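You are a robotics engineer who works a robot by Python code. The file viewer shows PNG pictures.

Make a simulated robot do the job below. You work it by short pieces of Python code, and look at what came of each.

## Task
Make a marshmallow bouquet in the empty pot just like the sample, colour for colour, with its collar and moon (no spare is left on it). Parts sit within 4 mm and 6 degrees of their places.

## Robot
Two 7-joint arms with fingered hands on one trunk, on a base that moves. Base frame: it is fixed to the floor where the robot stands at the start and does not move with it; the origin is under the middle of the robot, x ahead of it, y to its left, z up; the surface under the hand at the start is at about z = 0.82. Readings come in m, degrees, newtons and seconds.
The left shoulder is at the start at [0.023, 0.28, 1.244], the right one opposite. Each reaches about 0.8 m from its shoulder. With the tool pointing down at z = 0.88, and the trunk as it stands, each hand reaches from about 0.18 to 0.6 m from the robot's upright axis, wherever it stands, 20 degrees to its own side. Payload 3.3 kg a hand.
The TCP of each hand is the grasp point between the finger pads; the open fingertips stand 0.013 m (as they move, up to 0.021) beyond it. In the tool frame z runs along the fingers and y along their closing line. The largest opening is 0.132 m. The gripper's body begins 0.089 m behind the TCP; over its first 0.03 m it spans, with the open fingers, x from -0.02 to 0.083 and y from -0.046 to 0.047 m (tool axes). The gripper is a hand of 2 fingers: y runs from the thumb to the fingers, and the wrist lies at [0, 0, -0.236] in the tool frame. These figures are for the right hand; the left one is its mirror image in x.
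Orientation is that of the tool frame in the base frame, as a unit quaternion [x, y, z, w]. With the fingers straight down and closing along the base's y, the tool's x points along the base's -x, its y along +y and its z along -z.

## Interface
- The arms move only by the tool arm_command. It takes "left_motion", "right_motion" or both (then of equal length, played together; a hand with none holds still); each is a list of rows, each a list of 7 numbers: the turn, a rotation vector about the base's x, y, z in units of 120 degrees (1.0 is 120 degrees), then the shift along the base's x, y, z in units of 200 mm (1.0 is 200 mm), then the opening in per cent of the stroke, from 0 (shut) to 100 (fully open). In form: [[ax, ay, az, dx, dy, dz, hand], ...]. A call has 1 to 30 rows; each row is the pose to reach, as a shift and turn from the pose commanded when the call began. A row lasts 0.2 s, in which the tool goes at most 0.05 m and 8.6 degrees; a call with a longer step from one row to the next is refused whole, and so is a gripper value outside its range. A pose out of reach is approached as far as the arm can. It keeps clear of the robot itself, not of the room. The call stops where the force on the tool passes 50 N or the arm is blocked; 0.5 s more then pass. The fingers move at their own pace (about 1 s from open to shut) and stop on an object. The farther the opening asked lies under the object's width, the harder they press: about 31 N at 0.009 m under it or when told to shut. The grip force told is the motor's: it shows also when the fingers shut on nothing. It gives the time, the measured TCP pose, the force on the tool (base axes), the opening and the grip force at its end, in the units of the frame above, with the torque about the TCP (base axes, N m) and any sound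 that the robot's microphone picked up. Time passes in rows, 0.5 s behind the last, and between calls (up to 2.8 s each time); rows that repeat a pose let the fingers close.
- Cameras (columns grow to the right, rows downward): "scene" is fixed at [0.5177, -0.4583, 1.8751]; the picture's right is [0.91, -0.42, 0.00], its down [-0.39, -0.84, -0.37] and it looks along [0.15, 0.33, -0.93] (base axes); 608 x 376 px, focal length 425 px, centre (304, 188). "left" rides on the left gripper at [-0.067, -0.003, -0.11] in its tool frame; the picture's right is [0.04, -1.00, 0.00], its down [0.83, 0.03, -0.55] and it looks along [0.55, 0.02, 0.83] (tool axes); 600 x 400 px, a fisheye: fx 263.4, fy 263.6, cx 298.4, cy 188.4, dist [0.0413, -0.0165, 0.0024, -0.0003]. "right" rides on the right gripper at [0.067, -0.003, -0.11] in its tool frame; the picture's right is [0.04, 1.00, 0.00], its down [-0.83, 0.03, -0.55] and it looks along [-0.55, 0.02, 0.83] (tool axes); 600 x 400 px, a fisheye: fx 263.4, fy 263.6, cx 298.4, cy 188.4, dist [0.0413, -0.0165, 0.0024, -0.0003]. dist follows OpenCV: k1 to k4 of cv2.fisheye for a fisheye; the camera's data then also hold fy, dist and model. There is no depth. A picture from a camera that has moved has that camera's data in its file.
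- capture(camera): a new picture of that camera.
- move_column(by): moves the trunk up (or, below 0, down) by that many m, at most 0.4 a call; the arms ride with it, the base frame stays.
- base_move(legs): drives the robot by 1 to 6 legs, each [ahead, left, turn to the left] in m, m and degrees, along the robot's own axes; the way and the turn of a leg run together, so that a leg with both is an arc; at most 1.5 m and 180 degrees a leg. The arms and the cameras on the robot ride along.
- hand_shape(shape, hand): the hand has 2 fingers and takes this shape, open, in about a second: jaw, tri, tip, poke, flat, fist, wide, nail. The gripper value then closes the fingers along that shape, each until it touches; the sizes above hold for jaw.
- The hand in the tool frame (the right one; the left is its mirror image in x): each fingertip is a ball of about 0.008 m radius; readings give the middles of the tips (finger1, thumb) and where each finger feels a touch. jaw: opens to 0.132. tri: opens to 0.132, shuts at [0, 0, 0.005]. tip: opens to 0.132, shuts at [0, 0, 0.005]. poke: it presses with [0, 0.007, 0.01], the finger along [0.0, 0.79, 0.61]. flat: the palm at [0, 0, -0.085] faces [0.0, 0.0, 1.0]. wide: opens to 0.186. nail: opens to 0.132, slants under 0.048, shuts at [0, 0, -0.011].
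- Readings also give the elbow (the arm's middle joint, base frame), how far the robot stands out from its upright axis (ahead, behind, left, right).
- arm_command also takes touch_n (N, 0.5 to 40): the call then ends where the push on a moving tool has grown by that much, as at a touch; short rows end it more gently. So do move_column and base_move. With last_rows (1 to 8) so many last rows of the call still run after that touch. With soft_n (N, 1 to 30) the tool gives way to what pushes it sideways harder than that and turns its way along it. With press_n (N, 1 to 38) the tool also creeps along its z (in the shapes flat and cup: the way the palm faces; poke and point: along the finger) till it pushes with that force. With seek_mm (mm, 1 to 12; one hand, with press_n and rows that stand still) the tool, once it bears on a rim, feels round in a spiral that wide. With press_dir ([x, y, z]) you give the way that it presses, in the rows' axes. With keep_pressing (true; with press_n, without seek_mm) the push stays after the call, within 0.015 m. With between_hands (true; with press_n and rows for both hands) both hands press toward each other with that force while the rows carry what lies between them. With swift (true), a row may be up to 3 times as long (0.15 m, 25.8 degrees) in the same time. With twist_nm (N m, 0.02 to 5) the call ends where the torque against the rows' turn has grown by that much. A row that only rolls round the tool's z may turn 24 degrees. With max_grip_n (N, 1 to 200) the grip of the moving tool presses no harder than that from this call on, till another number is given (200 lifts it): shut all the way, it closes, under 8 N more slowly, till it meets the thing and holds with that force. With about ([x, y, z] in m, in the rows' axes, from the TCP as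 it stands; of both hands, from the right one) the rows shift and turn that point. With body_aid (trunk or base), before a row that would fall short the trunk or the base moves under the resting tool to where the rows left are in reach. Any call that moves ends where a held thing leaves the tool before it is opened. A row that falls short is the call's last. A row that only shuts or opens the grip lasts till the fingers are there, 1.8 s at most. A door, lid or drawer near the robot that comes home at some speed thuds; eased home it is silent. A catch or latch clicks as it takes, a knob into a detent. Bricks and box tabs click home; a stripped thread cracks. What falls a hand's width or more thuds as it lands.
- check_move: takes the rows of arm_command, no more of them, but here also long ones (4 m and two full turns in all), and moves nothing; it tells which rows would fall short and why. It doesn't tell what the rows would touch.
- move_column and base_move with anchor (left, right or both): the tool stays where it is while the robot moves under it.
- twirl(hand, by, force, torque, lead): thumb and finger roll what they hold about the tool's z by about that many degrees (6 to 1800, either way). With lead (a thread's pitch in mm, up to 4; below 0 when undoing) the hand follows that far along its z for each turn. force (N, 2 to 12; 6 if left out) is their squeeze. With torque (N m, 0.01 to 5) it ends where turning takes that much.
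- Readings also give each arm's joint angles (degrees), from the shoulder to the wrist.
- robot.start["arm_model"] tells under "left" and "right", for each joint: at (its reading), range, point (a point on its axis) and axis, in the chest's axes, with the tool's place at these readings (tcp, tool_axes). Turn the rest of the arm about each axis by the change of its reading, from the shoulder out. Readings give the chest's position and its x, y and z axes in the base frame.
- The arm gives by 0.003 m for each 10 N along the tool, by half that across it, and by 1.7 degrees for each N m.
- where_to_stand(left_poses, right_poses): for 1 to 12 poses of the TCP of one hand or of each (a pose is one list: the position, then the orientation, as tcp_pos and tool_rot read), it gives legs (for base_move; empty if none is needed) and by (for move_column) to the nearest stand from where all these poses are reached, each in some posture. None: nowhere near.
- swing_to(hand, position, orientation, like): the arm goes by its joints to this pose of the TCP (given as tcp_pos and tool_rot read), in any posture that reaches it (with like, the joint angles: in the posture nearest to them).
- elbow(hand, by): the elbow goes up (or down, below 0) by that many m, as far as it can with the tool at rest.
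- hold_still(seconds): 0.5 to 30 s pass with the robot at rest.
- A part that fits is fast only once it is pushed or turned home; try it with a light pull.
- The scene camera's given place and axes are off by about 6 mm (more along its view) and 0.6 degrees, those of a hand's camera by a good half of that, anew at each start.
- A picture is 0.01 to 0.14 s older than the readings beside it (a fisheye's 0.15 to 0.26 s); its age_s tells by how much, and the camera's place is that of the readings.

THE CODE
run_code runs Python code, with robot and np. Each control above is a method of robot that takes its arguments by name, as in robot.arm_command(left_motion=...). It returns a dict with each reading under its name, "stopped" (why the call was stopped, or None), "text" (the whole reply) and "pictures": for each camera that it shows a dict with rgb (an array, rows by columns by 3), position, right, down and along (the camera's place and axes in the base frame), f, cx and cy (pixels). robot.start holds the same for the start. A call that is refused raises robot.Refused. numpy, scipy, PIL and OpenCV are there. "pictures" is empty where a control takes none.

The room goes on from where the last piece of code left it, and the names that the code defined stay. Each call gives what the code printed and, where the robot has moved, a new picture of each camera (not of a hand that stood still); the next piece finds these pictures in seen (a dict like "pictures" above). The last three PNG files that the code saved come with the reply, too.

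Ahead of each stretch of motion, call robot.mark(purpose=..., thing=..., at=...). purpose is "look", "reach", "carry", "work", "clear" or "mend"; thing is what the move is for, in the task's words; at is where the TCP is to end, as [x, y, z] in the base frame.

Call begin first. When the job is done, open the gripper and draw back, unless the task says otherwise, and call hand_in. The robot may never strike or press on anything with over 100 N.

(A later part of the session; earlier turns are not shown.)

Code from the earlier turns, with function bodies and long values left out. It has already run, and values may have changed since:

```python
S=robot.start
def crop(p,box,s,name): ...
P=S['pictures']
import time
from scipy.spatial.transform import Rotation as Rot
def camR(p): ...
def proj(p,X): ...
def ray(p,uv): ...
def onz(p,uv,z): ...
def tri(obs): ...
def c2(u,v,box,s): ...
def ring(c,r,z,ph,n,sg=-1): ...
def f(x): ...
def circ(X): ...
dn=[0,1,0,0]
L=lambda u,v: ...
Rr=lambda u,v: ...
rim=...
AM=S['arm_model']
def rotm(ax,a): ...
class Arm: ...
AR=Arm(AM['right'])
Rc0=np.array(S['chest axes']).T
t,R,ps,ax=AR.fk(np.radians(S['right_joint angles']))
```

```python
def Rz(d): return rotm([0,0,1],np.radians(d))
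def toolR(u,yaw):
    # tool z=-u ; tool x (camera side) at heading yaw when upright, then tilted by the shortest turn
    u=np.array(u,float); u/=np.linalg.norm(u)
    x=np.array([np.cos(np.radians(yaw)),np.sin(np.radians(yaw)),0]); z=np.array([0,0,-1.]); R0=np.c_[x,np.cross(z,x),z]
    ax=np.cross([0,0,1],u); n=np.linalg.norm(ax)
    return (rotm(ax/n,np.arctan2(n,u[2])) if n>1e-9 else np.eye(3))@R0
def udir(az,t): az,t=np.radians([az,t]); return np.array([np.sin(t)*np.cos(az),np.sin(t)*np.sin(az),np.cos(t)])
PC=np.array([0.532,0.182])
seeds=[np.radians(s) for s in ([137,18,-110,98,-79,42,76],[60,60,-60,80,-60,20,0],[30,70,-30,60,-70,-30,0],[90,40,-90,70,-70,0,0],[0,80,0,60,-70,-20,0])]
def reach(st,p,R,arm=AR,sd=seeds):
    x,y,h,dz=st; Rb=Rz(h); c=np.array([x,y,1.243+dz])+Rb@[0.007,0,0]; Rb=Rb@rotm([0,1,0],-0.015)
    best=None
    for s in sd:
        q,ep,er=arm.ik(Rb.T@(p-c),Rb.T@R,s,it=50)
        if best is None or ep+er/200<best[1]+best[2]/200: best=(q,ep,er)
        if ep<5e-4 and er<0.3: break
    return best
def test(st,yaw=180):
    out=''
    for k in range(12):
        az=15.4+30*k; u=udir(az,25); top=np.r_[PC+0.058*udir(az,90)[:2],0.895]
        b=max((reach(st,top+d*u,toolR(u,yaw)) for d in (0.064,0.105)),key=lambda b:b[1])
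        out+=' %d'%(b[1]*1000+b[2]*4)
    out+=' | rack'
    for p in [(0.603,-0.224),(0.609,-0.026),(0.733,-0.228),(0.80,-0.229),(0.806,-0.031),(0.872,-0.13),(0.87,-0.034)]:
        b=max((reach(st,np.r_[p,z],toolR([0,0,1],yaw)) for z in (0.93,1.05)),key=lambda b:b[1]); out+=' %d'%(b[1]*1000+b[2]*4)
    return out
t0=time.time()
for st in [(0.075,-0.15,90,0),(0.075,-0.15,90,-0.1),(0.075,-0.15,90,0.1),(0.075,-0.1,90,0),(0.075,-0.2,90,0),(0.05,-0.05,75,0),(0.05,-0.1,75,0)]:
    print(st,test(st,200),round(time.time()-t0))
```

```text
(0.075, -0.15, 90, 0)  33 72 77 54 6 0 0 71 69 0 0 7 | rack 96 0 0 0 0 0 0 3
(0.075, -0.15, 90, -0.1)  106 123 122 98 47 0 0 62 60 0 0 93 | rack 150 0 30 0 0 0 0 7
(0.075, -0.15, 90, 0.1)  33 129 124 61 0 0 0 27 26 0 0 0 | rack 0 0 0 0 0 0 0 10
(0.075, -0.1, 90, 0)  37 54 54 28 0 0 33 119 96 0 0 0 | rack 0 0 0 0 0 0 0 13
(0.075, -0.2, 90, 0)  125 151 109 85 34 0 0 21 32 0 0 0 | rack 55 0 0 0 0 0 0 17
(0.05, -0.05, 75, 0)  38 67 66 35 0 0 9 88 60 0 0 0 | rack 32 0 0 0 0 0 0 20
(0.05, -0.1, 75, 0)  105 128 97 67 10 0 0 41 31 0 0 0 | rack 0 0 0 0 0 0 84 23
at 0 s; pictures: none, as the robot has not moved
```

```python
def bR(ax,a):
    a=np.asarray(a); x,y,z=ax; K=np.array([[0,-z,y],[z,0,-x],[-y,x,0.]])
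    return np.eye(3)+np.sin(a)[...,None,None]*K+(1-np.cos(a))[...,None,None]*(K@K)
SH=np.array([0.015,-0.2802,0.0009]); UP=np.array([0.0283,0,-0.2912]); FO=np.array([-0.0283,0,-0.198]); W5=np.array([0,0,-0.0707]); TL=0.2364
RT0=np.array([[0,1,0],[1,0,0],[0,0,-1.]])
LO=np.array([-66,-23,-147,2,-84,-115,-172.]); HI=np.array([170,147,147,144,84,115,172.])
q5g=np.radians(np.linspace(-84,84,113))
def wrap(a): return (a+np.pi)%(2*np.pi)-np.pi
def allik(p,R):
    z=R[:,2]; d=p-TL*z-SH; D=np.linalg.norm(d)
    R5=bR([-1,0,0],q5g); v=FO+R5@W5
    # |UP+R4 v|=D ; R4 about -y
    A=UP[0]*v[:,0]+UP[2]*v[:,2]; B=-UP[0]*v[:,2]+UP[2]*v[:,0]; C=(D*D-UP@UP-(v*v).sum(1))/2
    c=C/np.hypot(A,B); ok=np.abs(c)<=1
    if not ok.any(): return np.zeros((0,7)),np.zeros((0,3))
    q4=np.arctan2(B,A)[ok]+np.arccos(c[ok]); q5=q5g[ok]; v=v[ok]; R5=R5[ok]
    R4=bR([0,-1,0],q4); w=UP+np.einsum('nij,nj->ni',R4,v); R45=R4@R5
    wl=np.einsum('nji,nj->ni',R45,w)  # tool z local = (sin q6,0,-cos q6)
    c=(d@z)/np.hypot(wl[:,0],wl[:,2]); ok=np.abs(c)<=1
    if not ok.any(): return np.zeros((0,7)),np.zeros((0,3))
    out=[];els=[]
    for sg in (1,-1):
        q6=wrap(np.arctan2(wl[ok,0],-wl[ok,2])+sg*np.arccos(c[ok])); R456=R45[ok]@bR([0,-1,0],q6); zl=-R456[:,:,2]
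        def fr(a,b):
            a=a/np.linalg.norm(a,axis=-1,keepdims=True); n=np.cross(a,b); n/=np.linalg.norm(n,axis=-1,keepdims=True)+1e-12
            return np.stack([a,n,np.cross(a,n)],-1)
        Rs=fr(d,z)@fr(w[ok],zl).transpose(0,2,1)
        M=(Rs@R456).transpose(0,2,1)@(R@RT0.T); q7=-np.arctan2(M[:,1,0],M[:,0,0])
        e=-Rot.from_matrix(Rs).as_euler('YXZ')
        for alt in (0,1):
            ee=e if alt==0 else wrap(np.c_[e[:,0]+np.pi,np.pi-e[:,1],e[:,2]+np.pi])
            out.append(np.c_[ee,wrap(q4[ok]),q5[ok],q6,q7]); els.append(SH+Rs@UP)
    return np.degrees(np.concatenate(out)),np.concatenate(els)
def chest(st):
    x,y,h,dz=st; Rb=Rz(h); return np.array([x,y,1.243+dz])+Rb@[0.007,0,0],Rb@rotm([0,1,0],-0.015)
def margin(st,p,R,no7=False,full=False):
    c,Rb=chest(st); Q,E=allik(Rb.T@(p-c),Rb.T@R)
    if not len(Q): return (-99,None) if full else -99
    m=np.minimum(Q-LO,HI-Q); m=(m[:,:6] if no7 else m).min(1)
    i=m.argmax()
    return (m[i],Q[i]) if full else m[i]
t,R,ps,ax=AR.fk(np.radians(S['right_joint angles'])); Q,E=allik(t,R); i=np.abs(Q-S['right_joint angles']).sum(1).argmin(); print(Q[i])
RK=[(0.603,-0.224),(0.609,-0.026),(0.733,-0.228),(0.80,-0.229),(0.806,-0.031),(0.872,-0.13),(0.87,-0.034)]
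def test(st,yaw=180):
    o=[]
    for k in range(12):
        az=15.4+30*k; u=udir(az,25); top=np.r_[PC+0.058*udir(az,90)[:2],0.895]
        o.append(min(margin(st,top+d*u,toolR(u,yaw),True) for d in (0.064,0.105)))
    r=[min(margin(st,np.r_[p,z],toolR([0,0,1],yaw),True) for z in (0.93,1.03)) for p in RK]
    return np.round(o).astype(int),np.round(r).astype(int)
for h,x in ((90,0.08),(75,0.05),(60,0.04)):
  for y in (-0.15,-0.1,-0.05,0,0.05):
    for dz in (-0.1,0,0.1,0.2):
        print((x,y,h,dz),*test((x,y,h,dz)))
```

```text
[ 137.5868   17.7653 -110.7035   98.1908  -79.5      42.5567   76.2034]
(0.08, -0.15, 90, -0.1) [ 13   0  -7   0   6   6   8 -11 -11   7  25  22] [ 8 10 10 14 16 27 29]
(0.08, -0.15, 90, 0) [  6  -9 -11  -3   6   9   8 -12 -12   7  33  33] [ 8 10 20 22 29 32 32]
(0.08, -0.15, 90, 0.1) [  1 -99 -99   0   7  10  10  -2  -2  16  40  20] [11 13 30 29 40 41 28]
(0.08, -0.15, 90, 0.2) [-99 -99 -99 -99  15  14  12  17  16  29  31  36] [ 23  24  43  40  43 -99 -99]
(0.08, -0.1, 90, -0.1) [ 15   7  -1   7   2   8  -5 -21 -18   2  20  22] [14  6  7 12 14 28 28]
(0.08, -0.1, 90, 0) [ 18   3  -6  16   5   9  -5 -22 -19   2  28  33] [14  6 15 18 26 31 32]
(0.08, -0.1, 90, 0.1) [  9  -8  -9  17   9  10   5 -10  -7  11  35  27] [17  9 21 22 37 29 32]
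(0.08, -0.1, 90, 0.2) [ 16 -99 -99  16  12  13   9  10  12  26  47  40] [ 27  21  33  27  46 -99 -99]
(0.08, -0.05, 90, -0.1) [ 23   8  10  14   3   7 -15 -30 -21  -1  17  20] [ 5  5  5 14 12 28 27]
(0.08, -0.05, 90, 0) [ 26  13  16  14   7   9 -15 -31 -22   0  24  31] [ 7  5 10 15 22 29 31]
(0.08, -0.05, 90, 0.1) [ 14   7  15  16  10  10  -5 -15  -9   9  32  43] [10  8 13 19 33 28 41]
(0.08, -0.05, 90, 0.2) [25 11 10 20 14 12  7  5 10 25 44 45] [ 21  20  24  24  43 -99 -99]
(0.08, 0, 90, -0.1) [  22   24   23   11    4   -5  -25 -172  -23   -2   15   17] [-7  6  2 17 14 27 28]
(0.08, 0, 90, 0) [  29   23   24   12    8   -3  -24 -180  -21    1   22   28] [-3  6  7 17 23 19 31]
(0.08, 0, 90, 0.1) [ 17  18  21  13  10   6 -12 -18  -9  10  30  39] [ 3  9  9 19 33 11 30]
(0.08, 0, 90, 0.2) [27 19 18 15 14 10  8  3 11 15 43 53] [ 22  21  24 -99  46 -99 -99]
(0.08, 0.05, 90, -0.1) [  22   30   25    9    3  -15  -35 -174  -19    1   14   16] [ -9  10   5   8  15 -99  28]
(0.08, 0.05, 90, 0) [  33   28   26   11    6  -14  -33 -178  -16    4   20   27] [-2 10  5 10 22 13 29]
(0.08, 0.05, 90, 0.1) [ 39  21  24  12  10  -4 -16 -18  -5  13  30  37] [  9  13  10  15  29 -99  28]
(0.08, 0.05, 90, 0.2) [30 21 21 16 14  8  4  4 14 27 44 49] [ 24  24  13 -99  38 -99 -99]
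(0.05, -0.15, 75, -0.1) [-99 -99 -99 -99  -5   5  14   6   5  25  26   6] [ 13  22  21  18  20 -99 -99]
(0.05, -0.15, 75, 0) [-99 -99 -99 -99  -5   9  14   5   4  24  24   3] [ 13  26  30  27  20  18 -99]
(0.05, -0.15, 75, 0.1) [-99 -99 -99 -99  12  10  14  14  13  31  31  11] [ 15  26  40  40  20 -99 -99]
(0.05, -0.15, 75, 0.2) [-99 -99 -99 -99 -99  12  15  27  29  45  43 -99] [ 26  26  44  34 -99 -99 -99]
(0.05, -0.1, 75, -0.1) [ -5 -99 -99  -9   0   9  14  -5  -3  18  27  11] [ 15  21  17  19  25  22 -99]
(0.05, -0.1, 75, 0) [ -3 -99 -99  -6   0  11  12  -6  -4  18  36  14] [15 21 27 27 26 20 12]
(0.05, -0.1, 75, 0.1) [-99 -99 -99 -99   3  12  12   4   5  24  29  18] [ 17  23  37  37  26 -99 -99]
(0.05, -0.1, 75, 0.2) [-99 -99 -99 -99  21  14  14  22  23  39  45  20] [ 28  31  40  29 -99 -99 -99]
(0.05, -0.05, 75, -0.1) [  6  -5  -8   0   1  11   2 -14  -9  12  27  15] [19 17 12 21 21 21 18]
(0.05, -0.05, 75, 0) [  0 -10 -16   0   6  12   1 -15 -10  12  36  19] [19 17 23 27 34 21 20]
(0.05, -0.05, 75, 0.1) [  3 -99   7   1   9  12  10  -5   0  20  36  19] [ 22  19  33  37  26 -99 -99]
(0.05, -0.05, 75, 0.2) [-99 -99 -99  18  10  13  10  14  18  33  48  29] [ 32  29  41 -99  23 -99 -99]
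(0.05, 0, 75, -0.1) [  6   1  -1   8   5  13 -10 -23 -13   8  24  21] [ 17  14  14  26  17 -99  25]
(0.05, 0, 75, 0) [  8  -5  -4   8   9  12 -10 -24 -14   9  33  30] [23 14 22 30 31 21 21]
(0.05, 0, 75, 0.1) [ -2  -7  -6  10  10  11  -1 -11  -4  18  42  17] [ 28  17  33  35  28 -99 -99]
(0.05, 0, 75, 0.2) [ 16 -99  16  18  13  12  11   9  15  31  52  31] [ 17  27  46 -99  28 -99 -99]
(0.05, 0.05, 75, -0.1) [ 10   3   9   5   8   1 -20 -29 -15   6  20  21] [  9  14  15  29  18 -99  24]
(0.05, 0.05, 75, 0) [ 16   9  16   5  10   2 -20 -31 -15   8  29  31] [ 16  14  21  28  27 -99  20]
(0.05, 0.05, 75, 0.1) [  9   5  16   9  12  10  -8 -15  -4  17  39  22] [ 24  17  27  28  34 -99 -99]
(0.05, 0.05, 75, 0.2) [14 11 10 13 14 10 11  5 15 31 51 33] [ 35  27  31 -99  29 -99 -99]
(0.04, -0.15, 60, -0.1) [-99 -99 -99 -99 -99  -2  16  21  22  22  14 -99] [ 22  18  27  20 -99 -99 -99]
(0.04, -0.15, 60, 0) [-99 -99 -99 -99 -99  -5  16  21  24  29  23 -99] [ 22  18  31  20 -99 -99 -99]
(0.04, -0.15, 60, 0.1) [-99 -99 -99 -99 -99  10  16  21  31  38  30 -99] [ 24  18  24  20 -99 -99 -99]
(0.04, -0.15, 60, 0.2) [-99 -99 -99 -99 -99 -99  22  31  45  46 -99 -99] [ 31  24  24 -99 -99 -99 -99]
(0.04, -0.1, 60, -0.1) [-99 -99 -99 -99  -7   7  17  14  15  25  15  -5] [ 21  20  25  26   4 -99 -99]
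(0.04, -0.1, 60, 0) [-99 -99 -99 -99   4  10  16  13  14  27  23   6] [ 21  20  34  22  10 -99 -99]
(0.04, -0.1, 60, 0.1) [-99 -99 -99 -99 -99   9  16  20  22  38  30 -99] [ 23  21  24  22 -99 -99 -99]
(0.04, -0.1, 60, 0.2) [-99 -99 -99 -99 -99  18  17  29  36  48  33 -99] [ 33  24  24 -99 -99 -99 -99]
(0.04, -0.05, 60, -0.1) [-99 -99 -99 -99  -8  12  18   2   5  28  20   1] [ 22  21  22  24   8 -99 -99]
(0.04, -0.05, 60, 0) [-99 -99 -99 -99  -1  13  16   1   4  27  21  -3] [ 22  23  34  23   8 -99 -99]
(0.04, -0.05, 60, 0.1) [-99 -99 -99 -99   7  13  15  10  14  34  30  11] [ 24  24  24  23  19 -99 -99]
(0.04, -0.05, 60, 0.2) [-99 -99 -99 -99 -99  14  15  27  30  48  39 -99] [ 34  24  24 -99 -99 -99 -99]
(0.04, 0, 60, -0.1) [-99 -99 -99  -1   0  15   8  -8  -1  22  24   3] [ 25  21  19  27  14 -99 -99]
(0.04, 0, 60, 0) [ -3 -99 -99 -15   6  14   7  -9  -2  22  22   4] [ 25  26  31  24  14 -99 -99]
(0.04, 0, 60, 0.1) [-99 -99 -99   7   8  13  12   1   7  29  28   8] [ 28  26  37  24  17 -99 -99]
(0.04, 0, 60, 0.2) [-99 -99 -99 -99  14  14  13  19  24  43  39  12] [ 37  26  43 -99 -99 -99 -99]
(0.04, 0.05, 60, -0.1) [ -1 -14  -4  -7   8  16  -4 -16  -5  18  26   5] [ 22  23  16  28  20 -99 -99]
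(0.04, 0.05, 60, 0) [ -6 -11 -14   2  10  14  -5 -17  -6  18  32  11] [ 30  23  27  26  15 -99 -99]
(0.04, 0.05, 60, 0.1) [  3 -99   4   7  11  12   4  -6   3  26  26  16] [ 32  26  39  22  15 -99 -99]
(0.04, 0.05, 60, 0.2) [-99 -99 -99  18  12  12  14  13  21  40  40  18] [ 35  31  38 -99 -99 -99 -99]
at 0 s; pictures: none, as the robot has not moved
```

```python
def graspR(u,yaw,beta):
    # lean the wrist toward the camera side (tool +x) by beta
    return toolR(u,yaw)@rotm([0,1,0],-np.radians(beta))
print(graspR([0,0,1],180,30))
def comfort(st,p,R,full=False):
    c,Rb=chest(st); Q,E=allik(Rb.T@(p-c),Rb.T@R)
    if not len(Q): return (-99,None) if full else -99
    m=np.minimum(Q-LO,HI-Q); m[:,3]=np.minimum(m[:,3],Q[:,3]-25)
    m=np.minimum(m.min(1),80-Q[:,1])
    i=m.argmax()
    return (m[i],Q[i]) if full else m[i]
def collarR(az,slope=42,flip=1):
    # az: direction from the collar's middle to the gripped rim
    z=-udir(az,90-slope); x=flip*udir(az+90,90); return np.c_[x,np.cross(z,x),z]
CC=np.array([0.735,-0.40])
def test2(st):
    o=[]
    for k in range(12):
        az=15.4+30*k; u=udir(az,25); top=np.r_[PC+0.058*udir(az,90)[:2],0.895]
        o.append(max(min(comfort(st,top+d*u,graspR(u,az+s+e,b)) for d in (0.064,0.105)) for s in (90,-90) for e in (-35,0,35) for b in (0,15,30)))
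    r=[max(min(comfort(st,np.r_[p,z],graspR([0,0,1],yw,b)) for z in (0.93,1.01)) for yw in (150,180,210,270) for b in (0,15,30)) for p in RK]
    cg=max((min(comfort(st,np.r_[CC+0.1*udir(a,90)[:2],z],collarR(a,42,f)) for z in (0.858,1.0)),a,f) for a in (140,160,180,200) for f in (1,-1))
    cp=max((min(comfort(st,np.r_[PC+0.1*udir(a,90)[:2],z],collarR(a,42,cg[2])) for z in (0.9,1.0)),a) for a in range(180,330,20))
    return np.round(o).astype(int),np.round(r).astype(int),np.round(cg),np.round(cp)
t0=time.time()
for h,x in ((90,0.08),(75,0.05),(60,0.04),(45,0.035)):
  for y in (-0.1,0,0.1):
    for dz in (0,0.1):
        print((x,y,h,dz),*test2((x,y,h,dz)))
print(time.time()-t0)
```

```text
[[-0.866  0.     0.5  ]
 [ 0.     1.    -0.   ]
 [-0.5    0.    -0.866]]
(0.08, -0.1, 90, 0) [27 20 15 16 14 10  9  2  8 30 30 30] [14  7 18 21 33 25 34] [  2. 140.  -1.] [ 10. 300.]
(0.08, -0.1, 90, 0.1) [20 18 19 17 16 13 12 10 17 21 20 20] [ 5 11 21 22 33 24 34] [ 12. 140.  -1.] [ 13. 280.]
(0.08, 0, 90, 0) [ 31  30  24  21  18  10   2 -16   6  22  34  30] [-13  11  12  11  30  20  25] [  9. 140.   1.] [  2. 300.]
(0.08, 0, 90, 0.1) [22 24 21 22 19 14  9 -3 11 24 26 26] [ 8 11 16 22 28 25 24] [ 16. 160.   1.] [  5. 280.]
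(0.08, 0.1, 90, 0) [ 34  33  29  24  13   3 -15 -10   6  19  25  34] [-10  13   4  12  20  15  20] [ 13. 160.   1.] [ -3. 260.]
(0.08, 0.1, 90, 0.1) [26 25 26 23 18 12  1 -1 12 22 24 24] [ 6  5 14 11 21 33 25] [ 18. 140.   1.] [ -0. 260.]
(0.05, -0.1, 75, 0) [17 14  6 10 15 15 13 10 20 21 24 22] [20 21 33 35 34 38 33] [  8. 180.   1.] [ 18. 300.]
(0.05, -0.1, 75, 0.1) [22 14  9 14 16 21 14 14 22 16 27 20] [19 25 27 31 31 37 31] [ 13. 140.   1.] [ 24. 280.]
(0.05, 0, 75, 0) [22 14 13 12 12 12 12 -3 14 26 27 26] [21 16 26 27 38 30 38] [ 12. 140.  -1.] [ 14. 300.]
(0.05, 0, 75, 0.1) [21 15 20 15 14 14 13  7 17 20 20 18] [15 19 29 27 36 30 37] [ 21. 140.  -1.] [ 14. 300.]
(0.05, 0.1, 75, 0) [29 24 21 19 11 11 -5 -8 16 28 31 30] [ 8 20 17 18 35 25 30] [ 20. 140.   1.] [  4. 280.]
(0.05, 0.1, 75, 0.1) [19 22 21 17 15 14  7  4 19 25 23 25] [10 21 20 30 32 34 29] [ 22. 140.  -1.] [  8. 260.]
(0.04, -0.1, 60, 0) [ 18 -99 -99   8  19  24  22  23  24  21  23  27] [23 23 35 36 31 34 31] [  7. 180.   1.] [ 19. 320.]
(0.04, -0.1, 60, 0.1) [ 20 -99 -99  20  21  27  29  24  26  26  30  29] [25 21 30 34 31 35 24] [ 20. 180.   1.] [ 25. 280.]
(0.04, 0, 60, 0) [22 11  4 14 18 18 15 12 17 20 21 20] [25 26 39 35 34 36 33] [ 11. 160.   1.] [ 19. 280.]
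(0.04, 0, 60, 0.1) [26 11  7 15 18 17 15 14 25 20 21 22] [27 26 32 34 33 36 36] [ 23. 160.   1.] [ 24. 280.]
(0.04, 0.1, 60, 0) [18 16 11 12 15 15 13  0 22 26 25 23] [26 24 36 33 36 33 36] [ 23. 140.   1.] [ 18. 280.]
(0.04, 0.1, 60, 0.1) [21 25 18 14 14 14 13  8 17 19 21 17] [25 26 36 32 34 33 36] [ 30. 140.   1.] [ 15. 280.]
(0.035, -0.1, 45, 0) [-99 -99 -99 -99   7  27  33  34  35  34  36  25] [ 25  22  30  30  28  20 -99] [ 13. 200.   1.] [ 33. 300.]
(0.035, -0.1, 45, 0.1) [-99 -99 -99 -99  11  27  37  37  38  38  37  21] [ 25  28  30  31  22 -99 -99] [ 22. 200.   1.] [ 33. 260.]
(0.035, 0, 45, 0) [ 12 -99  -1   7  22  27  20  28  26  28  27  32] [31 21 33 34 28 30 22] [ 16. 140.   1.] [ 18. 300.]
(0.035, 0, 45, 0.1) [ 14 -99 -99  15  22  28  27  29  29  31  32  37] [ 26  20  32  34  35  12 -99] [ 26. 140.   1.] [ 23. 300.]
(0.035, 0.1, 45, 0) [25  6  9 16 20 16 16 15 18 17 18 20] [36 25 34 33 31 30 30] [ 26. 160.   1.] [ 15. 280.]
(0.035, 0.1, 45, 0.1) [31  9 10 16 20 18 15 16 18 25 25 27] [28 26 31 33 32 12 14] [ 36. 160.  -1.] [ 18. 260.]
58.929916858673096
at 0 s; pictures: none, as the robot has not moved
```

```python
print(onz(P['right'],[(221,50),(420,70),(300,53),(200,58),(449,85),(548,107)],0.0))
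print(onz(P['right'],[(221,50),(420,70),(300,53),(200,58),(449,85)],0.1))
p0=np.array(S['right_tcp_pos']); R0=Rot.from_quat(S['right_tool_rot']).as_matrix()
st0=(0,0,0,0)
c,Rb=chest(st0); Q,E=allik(Rb.T@(p0-c),Rb.T@R0); m=np.minimum(Q-LO,HI-Q).min(1); print(np.c_[Q,E,m][m>-2].round(1))
def row(p,R,p0,R0,g): return [*(Rot.from_matrix(R@R0.T).as_rotvec()/np.radians(120)),*((p-p0)/0.2),g]
def tostart(st,p,R):
    x,y,h,dz=st; M=Rz(h).T; return M@(p-[x,y,dz]),M@R
st=(0.08,-0.08,88,0.1)
seq=[(np.array([0.603,-0.224,1.02]),graspR([0,0,1],210,15)),(np.array([0.603,-0.224,0.93]),graspR([0,0,1],210,15)),(np.array([0.872,-0.13,1.02]),graspR([0,0,1],268,0)),(np.array([0.872,-0.13,0.93]),graspR([0,0,1],268,0))]
r=robot.check_move(right_motion=[row(*tostart(st,*s),p0,R0,40) for s in seq]); print(r)
```

```text
[[ 0.3818 -0.5355  0.    ]
 [ 0.4169  0.4178  0.    ]
 [ 0.3973 -0.1699  0.    ]
 [ 0.4142 -0.6414  0.    ]
 [ 0.4655  0.6003  0.    ]
 [ 0.4388  1.4384  0.    ]]
[[ 0.3754 -0.5073  0.1   ]
 [ 0.4078  0.3701  0.1   ]
 [ 0.3898 -0.1709  0.1   ]
 [ 0.4053 -0.6048  0.1   ]
 [ 0.4525  0.538   0.1   ]]
[[ 132.4   18.  -107.2   95.6  -84.    40.2   73.4    0.2   -0.3    0.2    0. ]
 [ 133.3   17.8 -108.6   96.   -82.5   40.9   73.9    0.2   -0.3    0.2    1.5]
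 [ 134.1   17.6 -110.    96.3  -81.    41.6   74.3    0.2   -0.3    0.2    3. ]
 [ 135.    17.4 -111.4   96.6  -79.5   42.3   74.8    0.2   -0.3    0.2    4.5]
 [ 135.8   17.2 -112.7   96.9  -78.    42.9   75.3    0.2   -0.3    0.2    6. ]
 [ 136.6   17.  -114.    97.3  -76.5   43.5   75.8    0.2   -0.3    0.2    7.5]
 [ 137.4   16.8 -115.3   97.6  -75.    44.1   76.3    0.2   -0.3    0.2    9. ]
 [ 138.2   16.5 -116.6   97.9  -73.5   44.7   76.8    0.2   -0.3    0.2   10.5]
 [ 139.    16.2 -117.8   98.1  -72.    45.2   77.3    0.2   -0.3    0.2   12. ]
 [ 139.8   16.  -119.1   98.4  -70.5   45.7   77.8    0.2   -0.3    0.2   13.5]
 [ 140.5   15.7 -120.3   98.7  -69.    46.2   78.4    0.2   -0.3    0.2   15. ]
 [ 141.2   15.4 -121.5   99.   -67.5   46.7   78.9    0.2   -0.3    0.2   16.5]
 [ 142.    15.1 -122.7   99.2  -66.    47.2   79.5    0.2   -0.3    0.2   18. ]
 [ 142.7   14.7 -123.8   99.5  -64.5   47.7   80.     0.2   -0.3    0.2   19.5]
 [ 143.3   14.4 -125.    99.8  -63.    48.1   80.6    0.2   -0.3    0.2   21. ]
 [ 144.    14.1 -126.1  100.   -61.5   48.5   81.1    0.2   -0.3    0.2   20.9]
 [ 144.7   13.7 -127.2  100.2  -60.    48.9   81.7    0.2   -0.3    0.2   19.8]
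 [ 145.3   13.4 -128.3  100.5  -58.5   49.3   82.3    0.2   -0.3    0.2   18.7]
 [ 145.9   13.  -129.4  100.7  -57.    49.7   82.9    0.2   -0.3    0.2   17.6]
 [ 146.5   12.6 -130.5  100.9  -55.5   50.    83.5    0.2   -0.3    0.2   16.5]
 [ 147.2   12.3 -131.6  101.1  -54.    50.4   84.1    0.2   -0.3    0.2   15.4]
 [ 147.7   11.9 -132.6  101.3  -52.5   50.7   84.6    0.2   -0.3    0.2   14.4]
 [ 148.3   11.5 -133.6  101.5  -51.    51.    85.2    0.2   -0.3    0.2   13.4]
 [ 148.9   11.1 -134.7  101.7  -49.5   51.3   85.8    0.2   -0.3    0.2   12.3]
 [ 149.4   10.7 -135.7  101.9  -48.    51.6   86.4    0.2   -0.3    0.2   11.3]
 [ 150.    10.3 -136.7  102.1  -46.5   51.9   87.     0.2   -0.3    0.2   10.3]
 [ 150.5    9.9 -137.7  102.2  -45.    52.2   87.7    0.2   -0.3    0.2    9.3]
 [ 151.     9.4 -138.7  102.4  -43.5   52.4   88.3    0.2   -0.3    0.2    8.3]
 [ 151.5    9.  -139.6  102.6  -42.    52.7   88.9    0.2   -0.3    0.2    7.4]
 [ 152.     8.6 -140.6  102.7  -40.5   52.9   89.5    0.2   -0.3    0.2    6.4]
 [ 152.4    8.1 -141.6  102.9  -39.    53.1   90.1    0.2   -0.3    0.2    5.4]
 [ 152.9    7.7 -142.5  103.   -37.5   53.4   90.7    0.2   -0.3    0.2    4.5]
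 [ 153.3    7.2 -143.5  103.1  -36.    53.6   91.3    0.2   -0.3    0.3    3.5]
 [ 153.8    6.7 -144.4  103.3  -34.5   53.8   92.     0.2   -0.3    0.3    2.6]
 [ 154.2    6.3 -145.3  103.4  -33.    53.9   92.6    0.2   -0.3    0.3    1.7]
 [ 154.6    5.8 -146.2  103.5  -31.5   54.1   93.2    0.2   -0.3    0.3    0.8]
 [ 155.     5.3 -147.2  103.6  -30.    54.3   93.8    0.2   -0.3    0.3   -0.2]
 [ 155.4    4.8 -148.1  103.7  -28.5   54.4   94.4    0.2   -0.3    0.3   -1.1]
 [ 155.8    4.3 -149.   103.8  -27.    54.6   95.1    0.2   -0.3    0.3   -2. ]]
{'stopped': None, 'text': 'right hand would fall short: row 1, 2, 3, 4 (row 1: joint 4 at its end (1 is at the shoulder); short by 0.494 m and 45.0 degrees; another posture of the arm reaches the last pose; with body_aid the robot looks for a place from which the rows are in reach)\nright fingertips at the last pose, as now bent (base frame): [[-0.024, -0.719, 0.826], [-0.024, -0.867, 0.826]]', 'right hand would fall short': 'row 1, 2, 3, 4 (row 1: joint 4 at its end (1 is at the shoulder); short by 0.494 m and 45.0 degrees; another posture of the arm reaches the last pose; with body_aid the robot looks for a place from which the rows are in reach)', 'right fingertips at the last pose, as now bent (base frame)': [[-0.024, -0.719, 0.826], [-0.024, -0.867, 0.826]], 'pictures': {}}
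at 0 s; pictures: scene
```

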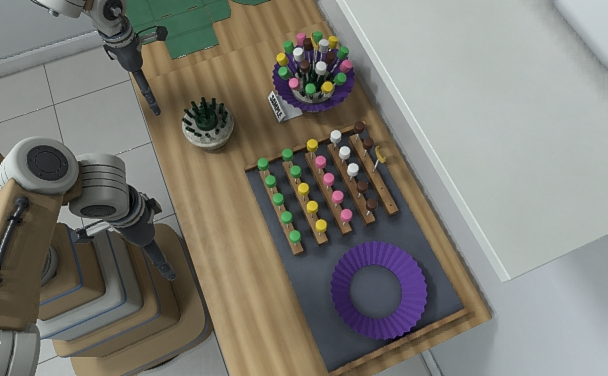

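```python
def fam(st,p,R,no7=True):
    c,Rb=chest(st); Q,E=allik(Rb.T@(p-c),Rb.T@R)
    if not len(Q): return 'none'
    m=np.minimum(Q-LO,HI-Q); m=(m[:,:6] if no7 else m).min(1); idx=np.where(m>2)[0]
    if not len(idx): return 'none'
    groups=np.split(idx,np.where((np.diff(idx)>1)|(np.abs(np.diff(Q[idx],axis=0)).max(1)>60))[0]+1)
    return '\n'.join('    %s..%s best %s m%.0f ez%.2f'%(Q[g[0]].round().astype(int),Q[g[-1]].round().astype(int),Q[g[m[g].argmax()]].round().astype(int),m[g].max(),E[g[m[g].argmax()],2]) for g in groups)
for st in [(0.08,-0.08,88,0.12),(0.04,0.05,58,0.12)]:
    print('=====',st)
    for nm,p,R in [('g00',[0.603,-0.224,0.93],graspR([0,0,1],180,15)),('g04',[0.609,-0.026,0.93],graspR([0,0,1],180,15)),('p20',[0.733,-0.228,0.93],graspR([0,0,1],180,15)),('b44',[0.87,-0.034,0.93],graspR([0,0,1],180,25)),('moon',[0.872,-0.13,0.94],graspR([0,0,1],268,0)),('ctr',[*PC,1.03],graspR([0,0,1],255,0))]+[('o%d'%az,np.r_[PC+0.058*udir(az,90)[:2],0.895]+0.08*udir(az,25),graspR(udir(az,25),yw,b)) for az,yw,b in ((45,225,30),(135,225,15),(225,225,0),(315,225,15))]:
        print(nm); print(fam(st,np.array(p),R))
```

```text
===== (0.08, -0.08, 88, 0.12)
g00
    [-59  -7  83 120 -81 -38  15]..[-64  -6  78 120 -75 -36  17] best [-61  -7  81 120 -78 -37  16] m5 ez-0.14
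    [-48  88 -93 121  64 -34  57]..[  -4   86 -140  121   68  -34   58] best [ -21   87 -122  121   66  -34   57] m18 ez-0.03
    [ 85  93 136 122  62 -33  56]..[159  93  58 121  66 -34  57] best [104  93 116 121  63 -33  56] m21 ez-0.02
    [  18    7  145  123  -14 -104 -138]..[ -23  -10   88  120   81 -111 -165] best [  13    1  136  124    3 -104 -143] m11 ez-0.29
g04
    [-63  51  39 130 -81 -46  95]..[-64  52  39 130 -80 -46  95] best [-63  51  39 130 -81 -46  95] m3 ez-0.10
    [164  76 120 132 -20 -42 105]..[ 63  15 120 130  81 -46 122] best [ 70  20 126 131  70 -45 120] m13 ez-0.10
    [ 117  129 -141  130  -81  -46   95]..[-63 120 -36 132   7 -42 110] best [  83  109 -134  131  -50  -43   99] m13 ez-0.01
    [  34   -5  130  130  -81 -102  -58]..[ -42   19   19  130   81 -102  -85] best [ -40   13   25  131   70 -101  -84] m13 ez-0.23
p20
    [-55  17  88  89 -81 -38   7]..[-64  18  79  92 -72 -30  12] best [-59  17  83  90 -76 -34   9] m7 ez-0.14
    [165  84  60  96  45 -14  85]..[ 63  79 145  94  60 -22  94] best [124  85  96  96  50 -16  88] m34 ez-0.00
    [  82  145 -133   98  -32  -10   38]..[  66  131 -145   99   -7   -6   52] best [  75  139 -138   99  -21   -7   44] m8 ez0.03
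    [  15   99 -143   97   39  -12   81]..[-56  95 -84  96  50 -16  88] best [ -27   95 -110   96   46  -15   86] m37 ez0.00
    [   5   26  145   92  -69 -103  -80]..[ -16   17   95   89   81 -105 -173] best [   0   14  121   99    0  -99 -123] m16 ez-0.28
b44
    [-38  46  60  71 -60 -47  14]..[-62  61  46  74 -50 -25  41] best [-38  46  60  71 -60 -47  14] m24 ez-0.15
    [163  80 114  80  -7  -5  89]..[ 42  35 103  71  60 -47 180] best [ 57  42 116  73  54 -31 161] m30 ez-0.12
    [ 142  134 -120   71  -60  -47   14]..[-64 109 -43  80  10  -5 107] best [ 19  99 -92  79 -15  -6  82] m48 ez0.02
    [-28  40  69  71 -60 -57   0]..[  31   32   94   71   60  -57 -166] best [-11  29  81  76 -42 -74 -38] m41 ez-0.24
    [ 152  140 -111   71  -60  -57    0]..[ 158  144 -106   72  -57  -64  -12] best [ 152  140 -111   71  -60  -57    0] m7 ez-0.19
moon
    [-20  79 -48  18 -39  54 -41]..[-63  83 -16  35 -18  50 -21] best [-39  81 -31  27 -33  51 -35] m25 ez-0.06
    [-64  85 -33  37   9  50   3]..[-31  78 -81  18  39  54  31] best [-37  83 -71  30  29  51  21] m28 ez-0.05
    [160 101 132  18 -39  54 -41]..[149 100 142  23 -36  52 -38] best [160 101 132  18 -39  54 -41] m10 ez-0.08
    [118  95 144  37  10  50   4]..[149 102  99  18  39  54  31] best [138  96 117  33  24  50  16] m30 ez-0.05
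    [ -21   60  104   18  -39  -77 -149]..[  -8   52   99   37   -6  -89 -180] best [ -14   54  104   31  -27  -86 -161] m29 ez-0.14
    [ -8  52  99  38  -4 -90 179]..[  2  62  96  18  39 -77 139] best [ -2  55  94  31  27 -86 151] m29 ez-0.14
    [ 159  120  -76   18  -39  -77 -149]..[ 168  127  -77   33  -22  -87 -165] best [ 159  120  -76   18  -39  -77 -149] m11 ez-0.11
ctr
    [  97   76 -107  119  -81   -3   55]..[ 126   71 -144  120  -68    0   57] best [ 119   73 -135  120  -72   -1   57] m12 ez0.03
    [126  10 144 123  22   6  75]..[ 91 -12 100 119  81  -3  86] best [113  -2 127 122  48   4  80] m20 ez0.10
    [-61 107  45 120 -72  -1  57]..[-42 145 -12 123 -16   7  67] best [-43 119  14 121 -53   3  60] m23 ez0.09
o45
    [ 54  68 -63  89 -81 -16  59]..[ 108   63 -144   95  -51    1   73] best [  95   68 -122   94  -62   -4   68] m22 ez-0.00
    [109  15 145  98  27   7 112]..[ 76  -4  94  89  81 -16 139] best [ 94   2 121  95  56  -1 127] m25 ez0.01
    [-64 126  17  97 -38   5  80]..[-62 145 -10  99  -7  10  95] best [-61 137  -1  99 -20   8  89] m5 ez0.08
o135
    [  92   23 -129   96  -81   -5  113]..[  99   16 -144   98  -68    2  118] best [  96   19 -137   97  -74   -1  115] m10 ez0.01
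o225
none
o315
    [-42  37  56 115 -81 -17  24]..[-63  49  50 118 -56 -10  30] best [-52  43  53 116 -69 -14  27] m14 ez-0.14
    [168  70 110 119  21  -6  51]..[ 93  44 128 115  81 -17  65] best [146  66 122 119  33  -7  54] m24 ez0.07
    [ 138  143 -124  115  -81  -17   24]..[-63 124 -50 118  56 -10  60] best [-39 115 -56 119  36  -7  55] m25 ez0.07
===== (0.04, 0.05, 58, 0.12)
g00
    [-52  32  64 107 -81 -37  18]..[-63  38  58 109 -69 -32  22] best [-57  35  61 108 -75 -34  20] m9 ez-0.13
    [168  72  97 113  12 -18  58]..[ 65  39 121 107  81 -37  88] best [139  69 114 113  24 -19  64] m31 ez0.05
    [ 121  144 -120  108  -74  -34   20]..[-63 117 -56 112  36 -21  69] best [-35 110 -69 113  21 -19  63] m31 ez0.06
    [  32   17  131  107  -81 -110  -92]..[ -17   14   57  107   81 -110 -162] best [   8    1   94  113    0 -102 -127] m13 ez-0.29
g04
    [-17  67   3 114 -81 -41  75]..[  97   84 -138  117  -51  -31   85] best [ 59  86 -97 117 -56 -32  83] m27 ez-0.03
    [101  19 144 118  26 -27 116]..[ 61  -7  96 114  81 -41 136] best [ 83   1 122 117  54 -32 127] m24 ez-0.05
    [-63 104  14 117 -42 -29  88]..[-64 132 -13 119 -10 -25 101] best [-60 113   2 118 -32 -27  93] m6 ez0.03
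    [  24   -9   88  114  -81 -107  -44]..[ -15   31    3  114   81 -107 -105] best [  -6    0   43  119    0 -100  -75] m15 ez-0.29
p20
    [-22  46  67  65 -81 -51 -12]..[-62  66  45  75 -56 -12  20] best [-47  59  49  72 -66 -23   9] m18 ez-0.10
    [167  78 115  82  -6   6  60]..[ 44  37  96  65  81 -51 142] best [ 76  49 122  74  60 -16 114] m24 ez-0.06
    [ 158  134 -113   65  -81  -51  -12]..[-63 113 -46  81  22   4  82] best [ 26 100 -91  82 -18   5  51] m47 ez0.02
    [ -1  36  88  65 -81 -81 -38]..[  17   31   70   69   74  -87 -180] best [  7  29  93  74 -58 -91 -67] m24 ez-0.24
    [ 18  31  71  68  75 -86 178]..[ 23  33  74  65  81 -81 168] best [ 18  31  71  68  75 -86 178] m9 ez-0.22
b44
    [ 41  62 -41  35 -50 -22  11]..[  81   61 -142   47  -26   10   66] best [  67   65 -106   42  -39    2   45] m40 ez-0.07
    [ 81  40 144  46  29   9 133]..[ 66  33 105  36  48 -13 173] best [ 69  33 111  37  46  -9 167] m35 ez-0.09
    [  62   31   94   35   50  -22 -176]..[  62   31   94   35   50  -22 -176] best [  62   31   94   35   50  -22 -176] m33 ez-0.11
    [ 36  60 -27  35 -50 -28   4]..[  59   30   86   35   50  -28 -169] best [ 25  34  40  50  -6 -67 -75] m48 ez-0.20
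moon
none
ctr
    [  92   50 -101  102  -81    0   35]..[ 117   39 -143  107  -51   11   44] best [ 108   45 -127  105  -64    7   40] m20 ez0.05
    [117 -14 144 108  39  14  76]..[110 -21 130 106  54  10  81] best [115 -16 140 107  44  13  78] m7 ez0.10
    [-63 141  37 107 -51  11  44]..[-60 145  29 107 -44  13  47] best [-62 142  33 107 -48  12  45] m4 ez0.09
o45
    [ 71  39 -78  66 -81 -16  37]..[ 101   31 -144   79  -42   14   65] best [  92   37 -121   75  -58    6   53] m26 ez-0.01
    [102  -6 145  80  36  16 115]..[ 74 -18  84  66  81 -16 147] best [ 98 -10 134  78  46  12 122] m13 ez0.02
    [  38   -1   36   72  -66 -113  -44]..[  35   15  -19   72   66 -113 -132] best [  28    6   10   83    0 -108  -88] m7 ez-0.24
o135
    [  90    4 -126   90  -81  -10   98]..[ 100   -5 -144   94  -63    1  105] best [  95   -1 -135   92  -72   -4  101] m12 ez0.01
o225
    [  76   49 -115  140  -81  -56  107]..[  96   38 -145  140  -56  -57  105] best [  94   40 -142  140  -58  -57  105] m4 ez-0.01
    [-17 -21  27 140 -30 -92 -82]..[ 19  55 -83 140  81 -91 -73] best [-24   3   5 140   0 -92 -79] m4 ez-0.28
    [167 138 144 140  50 -92 -75]..[168 137 143 140  51 -92 -75] best [167 138 144 140  50 -92 -75] m3 ez-0.23
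o315
    [ -1  56  10  94 -81 -13  13]..[ 105   81 -143  102  -27    8   35] best [ 35  83 -63 101 -40   5  29] m43 ez-0.04
    [106  31 145 100  54   1  72]..[ 90  17 125  94  81 -13  82] best [ 97  22 134  97  70  -7  78] m13 ez0.01
    [-63 103  19 103 -20   9  39]..[-63 134 -20 102  29   8  60] best [-57 114   0 103  -3  10  46] m9 ez0.04
at 0 s; pictures: none, as the robot has not moved
```

```python
def comfort(st,p,R,full=False):
    c,Rb=chest(st); Q,E=allik(Rb.T@(p-c),Rb.T@R)
    if len(Q): 
        k=(Q[:,0]>0)&(Q[:,2]<0)&(Q[:,5]>-85)&(Q[:,4]<10); Q=Q[k]
    if not len(Q): return (-99,None) if full else -99
    m=np.minimum(Q-LO,HI-Q); m[:,3]=np.minimum(m[:,3],Q[:,3]-22)
    m=np.minimum(m.min(1),95-Q[:,1])
    i=m.argmax()
    return (m[i],Q[i].round().astype(int)) if full else m[i]
def test3(st,verbose=False):
    c,Rb=chest(st); sh=c+Rb@SH; v=np.degrees(np.arctan2(*(sh[:2]-PC)[::-1]))
    o=[]
    for k in range(12):
        az=15.4+30*k; u=udir(az,25); top=np.r_[PC+0.058*udir(az,90)[:2],0.895]
        o.append(max((min(comfort(st,top+d*u,graspR(u,v+e,b)) for d in (0.064,0.105)),b,e) for e in (-30,0,30) for b in (0,20,35)))
    r=[max((min(comfort(st,np.r_[p,z],graspR([0,0,1],yw,b)) for z in (0.93,1.0)),b,yw) for yw in (160,180,200,220) for b in (0,20,35)) for p in RK]
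    cg=max((min(comfort(st,np.r_[CC+0.1*udir(a,90)[:2],z],collarR(a,42,f)) for z in (0.858,1.0)),a,f) for a in (140,160,180,200) for f in (1,-1))
    cp=max((min(comfort(st,np.r_[PC+0.1*udir(a,90)[:2],z],collarR(a,42,cg[2])) for z in (0.9,1.0)),a) for a in range(200,330,20))
    if verbose: print(round(v),np.round(o).astype(int).tolist(),np.round(r).astype(int).tolist())
    return np.round(o).astype(int)[:,0],np.round(r).astype(int)[:,0],np.round(cg),np.round(cp)
t0=time.time()
for h,x in ((60,0.05),(50,0.045),(40,0.045)):
  for y in (-0.05,0,0.05):
    for dz in (0.0,0.08,0.15):
        print((x,y,h,dz),*test3((x,y,h,dz)))
print(time.time()-t0)
```

```text
(0.05, -0.05, 60, 0.0) [31 24 22 22 21 17 16  0  2 18 21 28] [-25   3 -11  -5  14  14  19] [-22. 140.   1.] [ 21. 320.]
(0.05, -0.05, 60, 0.08) [35 26 26 25 22 16 15  6  9 19 28 34] [-17  10  -1   9  21  21  27] [-60. 200.   1.] [ 23. 300.]
(0.05, -0.05, 60, 0.15) [39 28 26 28 24 17 14 17 19 25 35 39] [ 2 20  3  8 29 29 31] [  6. 140.   1.] [ 24. 300.]
(0.05, 0, 60, 0.0) [ 30  25  22  21  18  14   6 -10  -5   8  17  25] [-29  -5 -13  -9   8  11  16] [-30. 140.   1.] [ 14. 320.]
(0.05, 0, 60, 0.08) [34 30 27 24 19 14 12 -3  2 13 24 29] [-18   3  -6   3  17  21  23] [-16. 140.   1.] [ 18. 320.]
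(0.05, 0, 60, 0.15) [39 34 30 27 21 13 12  8 13 21 28 34] [-17  16  -2   5  26  20  33] [ -4. 140.   1.] [ 21. 300.]
(0.05, 0.05, 60, 0.0) [ 21  23  21  20  16  15  -5 -19 -10  -5  10  18] [-37 -11 -15 -13   2   7  14] [-39. 140.   1.] [  5. 320.]
(0.05, 0.05, 60, 0.08) [ 29  30  26  21  15  13   1 -12 -11  -3  16  23] [-29   0  -9 -10  14  14  20] [-21. 140.   1.] [ 12. 320.]
(0.05, 0.05, 60, 0.15) [ 32  35  30  24  16  12   8   1 -18   3  20  29] [-20  10  -4  -5  20  14  30] [-33. 140.   1.] [  8. 300.]
(0.045, -0.05, 50, 0.0) [28  5 -1 22 24 22 18 13 16 29 33 42] [-11  14   0   9  26  24  32] [-48. 180.   1.] [ 29. 300.]
(0.045, -0.05, 50, 0.08) [29  3 10 23 25 21 17 19 21 35 37 43] [ 0 22 10 18 31 30 27] [-24. 140.   1.] [ 33. 300.]
(0.045, -0.05, 50, 0.15) [23 -3  9 20 27 36 19 23 32 41 42 46] [ 9 29 21 24 38 19  4] [  4. 140.   1.] [ 37. 280.]
(0.045, 0, 50, 0.0) [30 21 22 23 22 18 18  1  7 26 28 33] [-15   8  -4   4  21  21  28] [-17. 140.   1.] [ 21. 300.]
(0.045, 0, 50, 0.08) [33 25 26 26 22 16 16  8 14 27 32 37] [-7 16  8 14 29 30 32] [ -2. 140.   1.] [ 26. 300.]
(0.045, 0, 50, 0.15) [37 21 24 28 25 30 15 18 23 33 40 39] [ 8 25 19 21 39 22 15] [  7. 140.   1.] [ 30. 280.]
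(0.045, 0.05, 50, 0.0) [30 25 23 22 20 16  6 -8  1 17 23 26] [-20   2  -7   3  18  18  24] [-22. 140.   1.] [ 16. 300.]
(0.045, 0.05, 50, 0.08) [36 30 27 24 20 14 12 -1  7 18 27 32] [-14  12   6  10  25  26  31] [-13. 140.   1.] [ 20. 300.]
(0.045, 0.05, 50, 0.15) [37 30 30 27 21 14 12 10 18 24 35 37] [-9 21 16 19 38 23 20] [ -2. 140.   1.] [ 24. 300.]
(0.045, -0.05, 40, 0.0) [  4 -99 -99   2  17  23  24  25  28  37  42  39] [ 3 21 15 22 36 30 17] [ -7. 160.   1.] [ 38. 300.]
(0.045, -0.05, 40, 0.08) [ -4 -99 -99   6  17  24  24  25  33  43  46  39] [ 12  26  22  28  37  16 -99] [ -2. 160.   1.] [ 39. 280.]
(0.045, -0.05, 40, 0.15) [-99 -99 -99 -99  19  36  35  32  43  48  50  27] [ 21  34  30  38  20 -99 -99] [  6. 140.   1.] [ 43. 280.]
(0.045, 0, 40, 0.0) [24 -5 -6 17 22 23 19 14 20 33 38 38] [-4 19 11 18 35 30 27] [-20. 160.   1.] [ 37. 300.]
(0.045, 0, 40, 0.08) [21  8 11 17 22 22 18 20 25 40 43 42] [ 6 26 19 27 39 21  7] [ -2. 140.   1.] [ 33. 280.]
(0.045, 0, 40, 0.15) [ 15 -99   3  16  24  39  30  26  36  45  46  40] [ 17  33  27  38  28 -99 -99] [ 12. 140.   1.] [ 37. 280.]
(0.045, 0.05, 40, 0.0) [28 20 22 24 24 19 18  3 13 28 34 39] [-9 15  6 16 30 32 31] [-10. 140.   1.] [ 33. 300.]
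(0.045, 0.05, 40, 0.08) [31 22 24 26 23 17 17 10 18 34 37 42] [ 1 23 17 24 32 21 18] [  3. 140.   1.] [ 32. 300.]
(0.045, 0.05, 40, 0.15) [29 21 20 26 25 30 21 20 27 39 42 46] [ 10  28  24  34  34 -99 -99] [  9. 140.   1.] [ 32. 280.]
29.715920448303223
at 0 s; pictures: none, as the robot has not moved
```

```python
def chest(st):
    x,y,h,dz=st; Rb=Rz(h); return np.array([x,y,1.243+dz])+Rb@[0.010,0,0],Rb@rotm([0,1,0],0.015)
def rv(R): return Rot.from_matrix(R).as_rotvec()
def mR(v): return Rot.from_rotvec(v).as_matrix()
def pose(r,h='right'): return np.array(r[h+'_tcp_pos']),Rot.from_quat(r[h+'_tool_rot']).as_matrix()
class G: pass
G.p,G.R=pose(S); G.g=100.; G.last=S; G.log=[]
def pct(w): return float(np.clip(w/0.132*100,0,100))
def lerp(a,b,t): return (a[0]+(b[0]-a[0])*t, mR(t*rv(b[1]@a[1].T))@a[1], a[2]+(b[2]-a[2])*t)
def path(wps,start=None,v=0.04,w=7.0,ease=1.5):
    # wps: (p,R,g[,blend radius[,speed of the leg per row]]); corners are rounded
    a=start or (G.p,G.R,G.g)
    W=[a]+[(np.array(x[0],float),x[1],x[2]) for x in wps]
    br=[0]+[x[3] if len(x)>3 else 0.03 for x in wps]; vs=[0]+[x[4] if len(x)>4 else v for x in wps]
    ln=[0]+[max(np.linalg.norm(W[i][0]-W[i-1][0]),1e-4) for i in range(1,len(W))]
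    D=[a];V=[vs[1]]; cur=a
    for i in range(1,len(W)):
        if i<len(W)-1 and br[i]>0:
            A=lerp(W[i],W[i-1],min(0.5,br[i]/ln[i])); B=lerp(W[i],W[i+1],min(0.5,br[i]/ln[i+1]))
            for t in np.linspace(0,1,21)[1:]: D.append(lerp(cur,A,t)); V.append(vs[i])
            for t in np.linspace(0,1,21)[1:]: D.append(lerp(lerp(A,W[i],t),lerp(W[i],B,t),t)); V.append(vs[i]*(1-t)+vs[i+1]*t)
            cur=B
        else:
            for t in np.linspace(0,1,21)[1:]: D.append(lerp(cur,W[i],t)); V.append(vs[i])
            cur=W[i]
    c=np.r_[0,np.cumsum([max(np.linalg.norm(D[i][0]-D[i-1][0])/V[i],np.degrees(np.linalg.norm(rv(D[i][1]@D[i-1][1].T)))/w,1e-7) for i in range(1,len(D))])]
    T=c[-1]; e=min(ease,T); n=max(1,int(np.ceil(T+e))); out=[]
    for k in range(1,n+1):
        t=k/n*(T+e)
        s=T if e<1e-6 and k==n else (t if e<1e-6 else (t*t/(2*e) if t<e else (T-(T+e-t)**2/(2*e) if t>T else t-e/2)))
        i=int(np.clip(np.searchsorted(c,s),1,len(D)-1)); out.append(lerp(D[i-1],D[i],float(np.clip((s-c[i-1])/(c[i]-c[i-1]),0,1))))
    out[-1]=W[-1]
    return out
def rows(ps,p0=None,R0=None):
    p0=G.p if p0 is None else p0; R0=G.R if R0 is None else R0
    return [[float(x) for x in row(p,R,p0,R0,g)] for p,R,g in ps]
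def chk(ps):
    if len(ps)>30: ps=[ps[int(i)] for i in np.linspace(0,len(ps)-1,30).round()]
    return robot.check_move(right_motion=rows(ps))['text'].split('\nright fingertips')[0]
def brief(r):
    p,R=pose(r)
    print('t',r['t'],'stop:',r['stopped'],'| p',p,'err mm',((p-G.p)*1e3).round(1),'rot',np.degrees(rv(R@G.R.T)).round(1),'| F',r['right_contact_force'],'open',r['right_opening'],'grip',r['right_gripper_force'],'q',r['right_joint angles'],{k:v for k,v in r.items() if 'sound' in k or 'heard' in k or 'short' in k})
def run(ps,**kw):
    assert len(ps)<=30,len(ps)
    r=robot.arm_command(right_motion=rows(ps),**kw); G.last=r; G.g=ps[-1][2]
    if r['stopped'] or 'press_n' in kw or 'soft_n' in kw: G.p,G.R=pose(r)
    else: G.p,G.R=ps[-1][0],ps[-1][1]
    brief(r); G.log.append({k:v for k,v in r.items() if k!='pictures'}); return r
def go(wps,v=0.04,w=7.0,ease=1.5,check=True,**kw):
    ps=path(wps,v=v,w=w,ease=ease)
    if check:
        t=chk(ps)
        if 'fall short' in t and 'no row' not in t.lower(): raise RuntimeError(t)
    return run(ps,**kw)
for f in (1,-1):
  for a in (170,180,195):
    Rg=collarR(a,42,f); pg=np.r_[CC+0.1*udir(a,90)[:2],0.858]
    for ap in (225,245):
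        Rp=collarR(ap,42,f); pp=np.r_[PC+0.1*udir(ap,90)[:2],0.902]
        ps=path([(pg-0.07*Rg[:,2],Rg,20),(pg,Rg,20,0),(pg+[-0.05,0,0.15],Rg,0),(pp+[0,0,0.11],Rp,0),(pp,Rp,0)])
        print(f,a,ap,len(ps),comfort((0,0,0,0),pg,Rg,True),comfort((0,0,0,0),pp,Rp,True),chk(ps))
```

```text
1 170 225 35 (np.float64(43.706180535679394), array([  37,   27,  -28,   66,  -16,  -45, -128])) (np.float64(25.333437762773215), array([ 66,   2, -90,  83, -32, -42, -87])) every row is in reach
1 170 245 35 (np.float64(43.706180535679394), array([  37,   27,  -28,   66,  -16,  -45, -128])) (np.float64(30.096831270983287), array([  70,    7,  -88,   71,  -33,  -11, -106])) every row is in reach
1 180 225 37 (np.float64(41.332442632771475), array([  71,   43, -101,   63,  -15,  -17,  -77])) (np.float64(25.333437762773215), array([ 66,   2, -90,  83, -32, -42, -87])) every row is in reach
1 180 245 36 (np.float64(41.332442632771475), array([  71,   43, -101,   63,  -15,  -17,  -77])) (np.float64(30.096831270983287), array([  70,    7,  -88,   71,  -33,  -11, -106])) every row is in reach
1 195 225 39 (np.float64(26.332585386783755), array([  76,   42, -119,   48,   -3,   10,  -78])) (np.float64(25.333437762773215), array([ 66,   2, -90,  83, -32, -42, -87])) every row is in reach
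1 195 245 39 (np.float64(26.332585386783755), array([  76,   42, -119,   48,   -3,   10,  -78])) (np.float64(30.096831270983287), array([  70,    7,  -88,   71,  -33,  -11, -106])) every row is in reach
-1 170 225 38 (np.float64(44.00229726207675), array([ 34,  23, -19,  66, -14, -47,  41])) (np.float64(25.333437762773215), array([ 66,   2, -90,  83, -32, -42,  93])) every row is in reach
-1 170 245 37 (np.float64(44.00229726207675), array([ 34,  23, -19,  66, -14, -47,  41])) (np.float64(30.096831270983287), array([ 70,   7, -88,  71, -33, -11,  74])) every row is in reach
-1 180 225 37 (np.float64(41.332442632771475), array([  71,   43, -101,   63,  -15,  -17,  103])) (np.float64(25.333437762773215), array([ 66,   2, -90,  83, -32, -42,  93])) every row is in reach
-1 180 245 36 (np.float64(41.332442632771475), array([  71,   43, -101,   63,  -15,  -17,  103])) (np.float64(30.096831270983287), array([ 70,   7, -88,  71, -33, -11,  74])) every row is in reach
-1 195 225 36 (np.float64(26.332585386783755), array([  76,   42, -119,   48,   -3,   10,  102])) (np.float64(25.333437762773215), array([ 66,   2, -90,  83, -32, -42,  93])) every row is in reach
-1 195 245 35 (np.float64(26.332585386783755), array([  76,   42, -119,   48,   -3,   10,  102])) (np.float64(30.096831270983287), array([ 70,   7, -88,  71, -33, -11,  74])) every row is in reach
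at 0 s; pictures: scene
```

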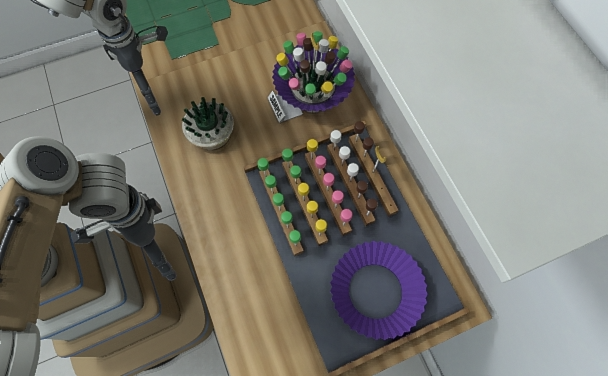

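```python
PIC=[('start',k,P[k],(pose(S,k) if k!='scene' else None)) for k in P]
Rg=collarR(180,42,-1); pg=np.r_[CC+0.1*udir(180,90)[:2],0.858]
robot.mark(purpose='reach',thing='collar',at=pg.tolist())
r=go([(pg-0.075*Rg[:,2],Rg,pct(0.024))])
print(r['text'])
def keep(tag,r=None,cams=('right',)):
    r=r or G.last
    for c in cams:
        p=robot.capture(camera=c)['pictures'][c]; PIC.append((tag,c,p,pose(r,c) if c!='scene' else None))
    return PIC[-len(cams)][2]
p=keep('pre_collar'); crop(p,(0,0,600,400),2,'a.png')
```

```text
t 4.4 stop: None | p [ 0.5775 -0.3993  0.91  ] err mm [-1.8  0.7  1.8] rot [ 0.1 -0.1  0.1] | F [0.3, -0.2, -0.2] open 0.0219 grip 0.0 q [90.9, 55.4, -122.4, 91.9, -15.0, -26.8, 115.2] {}
t: 4.4
left_tcp_pos: [0.4401, 0.1922, 1.0848]
left_tool_rot: [0.001, 1.0, 0.001, -0.001]
left_contact_force: [0.4, 0.0, 0.0]
left_wrist_torque: [0.0, 0.05, 0.03]
left_opening: 0.1317
left_gripper_force: 0.0
left_shape: jaw
left_fingertips: [[-0.0005, 0.0745, 0.0048], [-0.0004, -0.0752, 0.0044]]
left_joint angles: [122.6, 14.6, -111.6, 79.1, -83.8, 32.3, -119.5]
left_elbow: [0.2764, 0.3285, 1.3874]
right_tcp_pos: [0.5775, -0.3993, 0.91]
right_tool_rot: [0.645, 0.646, 0.289, 0.287]
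right_contact_force: [0.3, -0.2, -0.2]
right_wrist_torque: [0.02, 0.03, 0.0]
right_opening: 0.0219
right_gripper_force: 0.0
right_shape: jaw
right_fingertips: [[-0.0007, 0.0187, 0.0067], [-0.0007, -0.0207, 0.0045]]
right_joint angles: [90.9, 55.4, -122.4, 91.9, -15.0, -26.8, 115.2]
right_elbow: [0.2064, -0.5046, 1.2297]
right joints allow a turn about the tool's z of: [70.0, -300.0]
trunk travel left (down, up): [-0.525, 0.236]
robot x, y, heading: [0.0023, 0.0009, -0.1]
stands out: [0.606, 0.28, 0.398, 0.58]
chest position: [0.0085, -0.0023, 1.2432]
chest axes: [[0.9998, 0.0, -0.0187], [0.0, 1.0, 0.0012], [0.0187, -0.0012, 0.9998]]
at 4 s; pictures: scene, right, a.png
```

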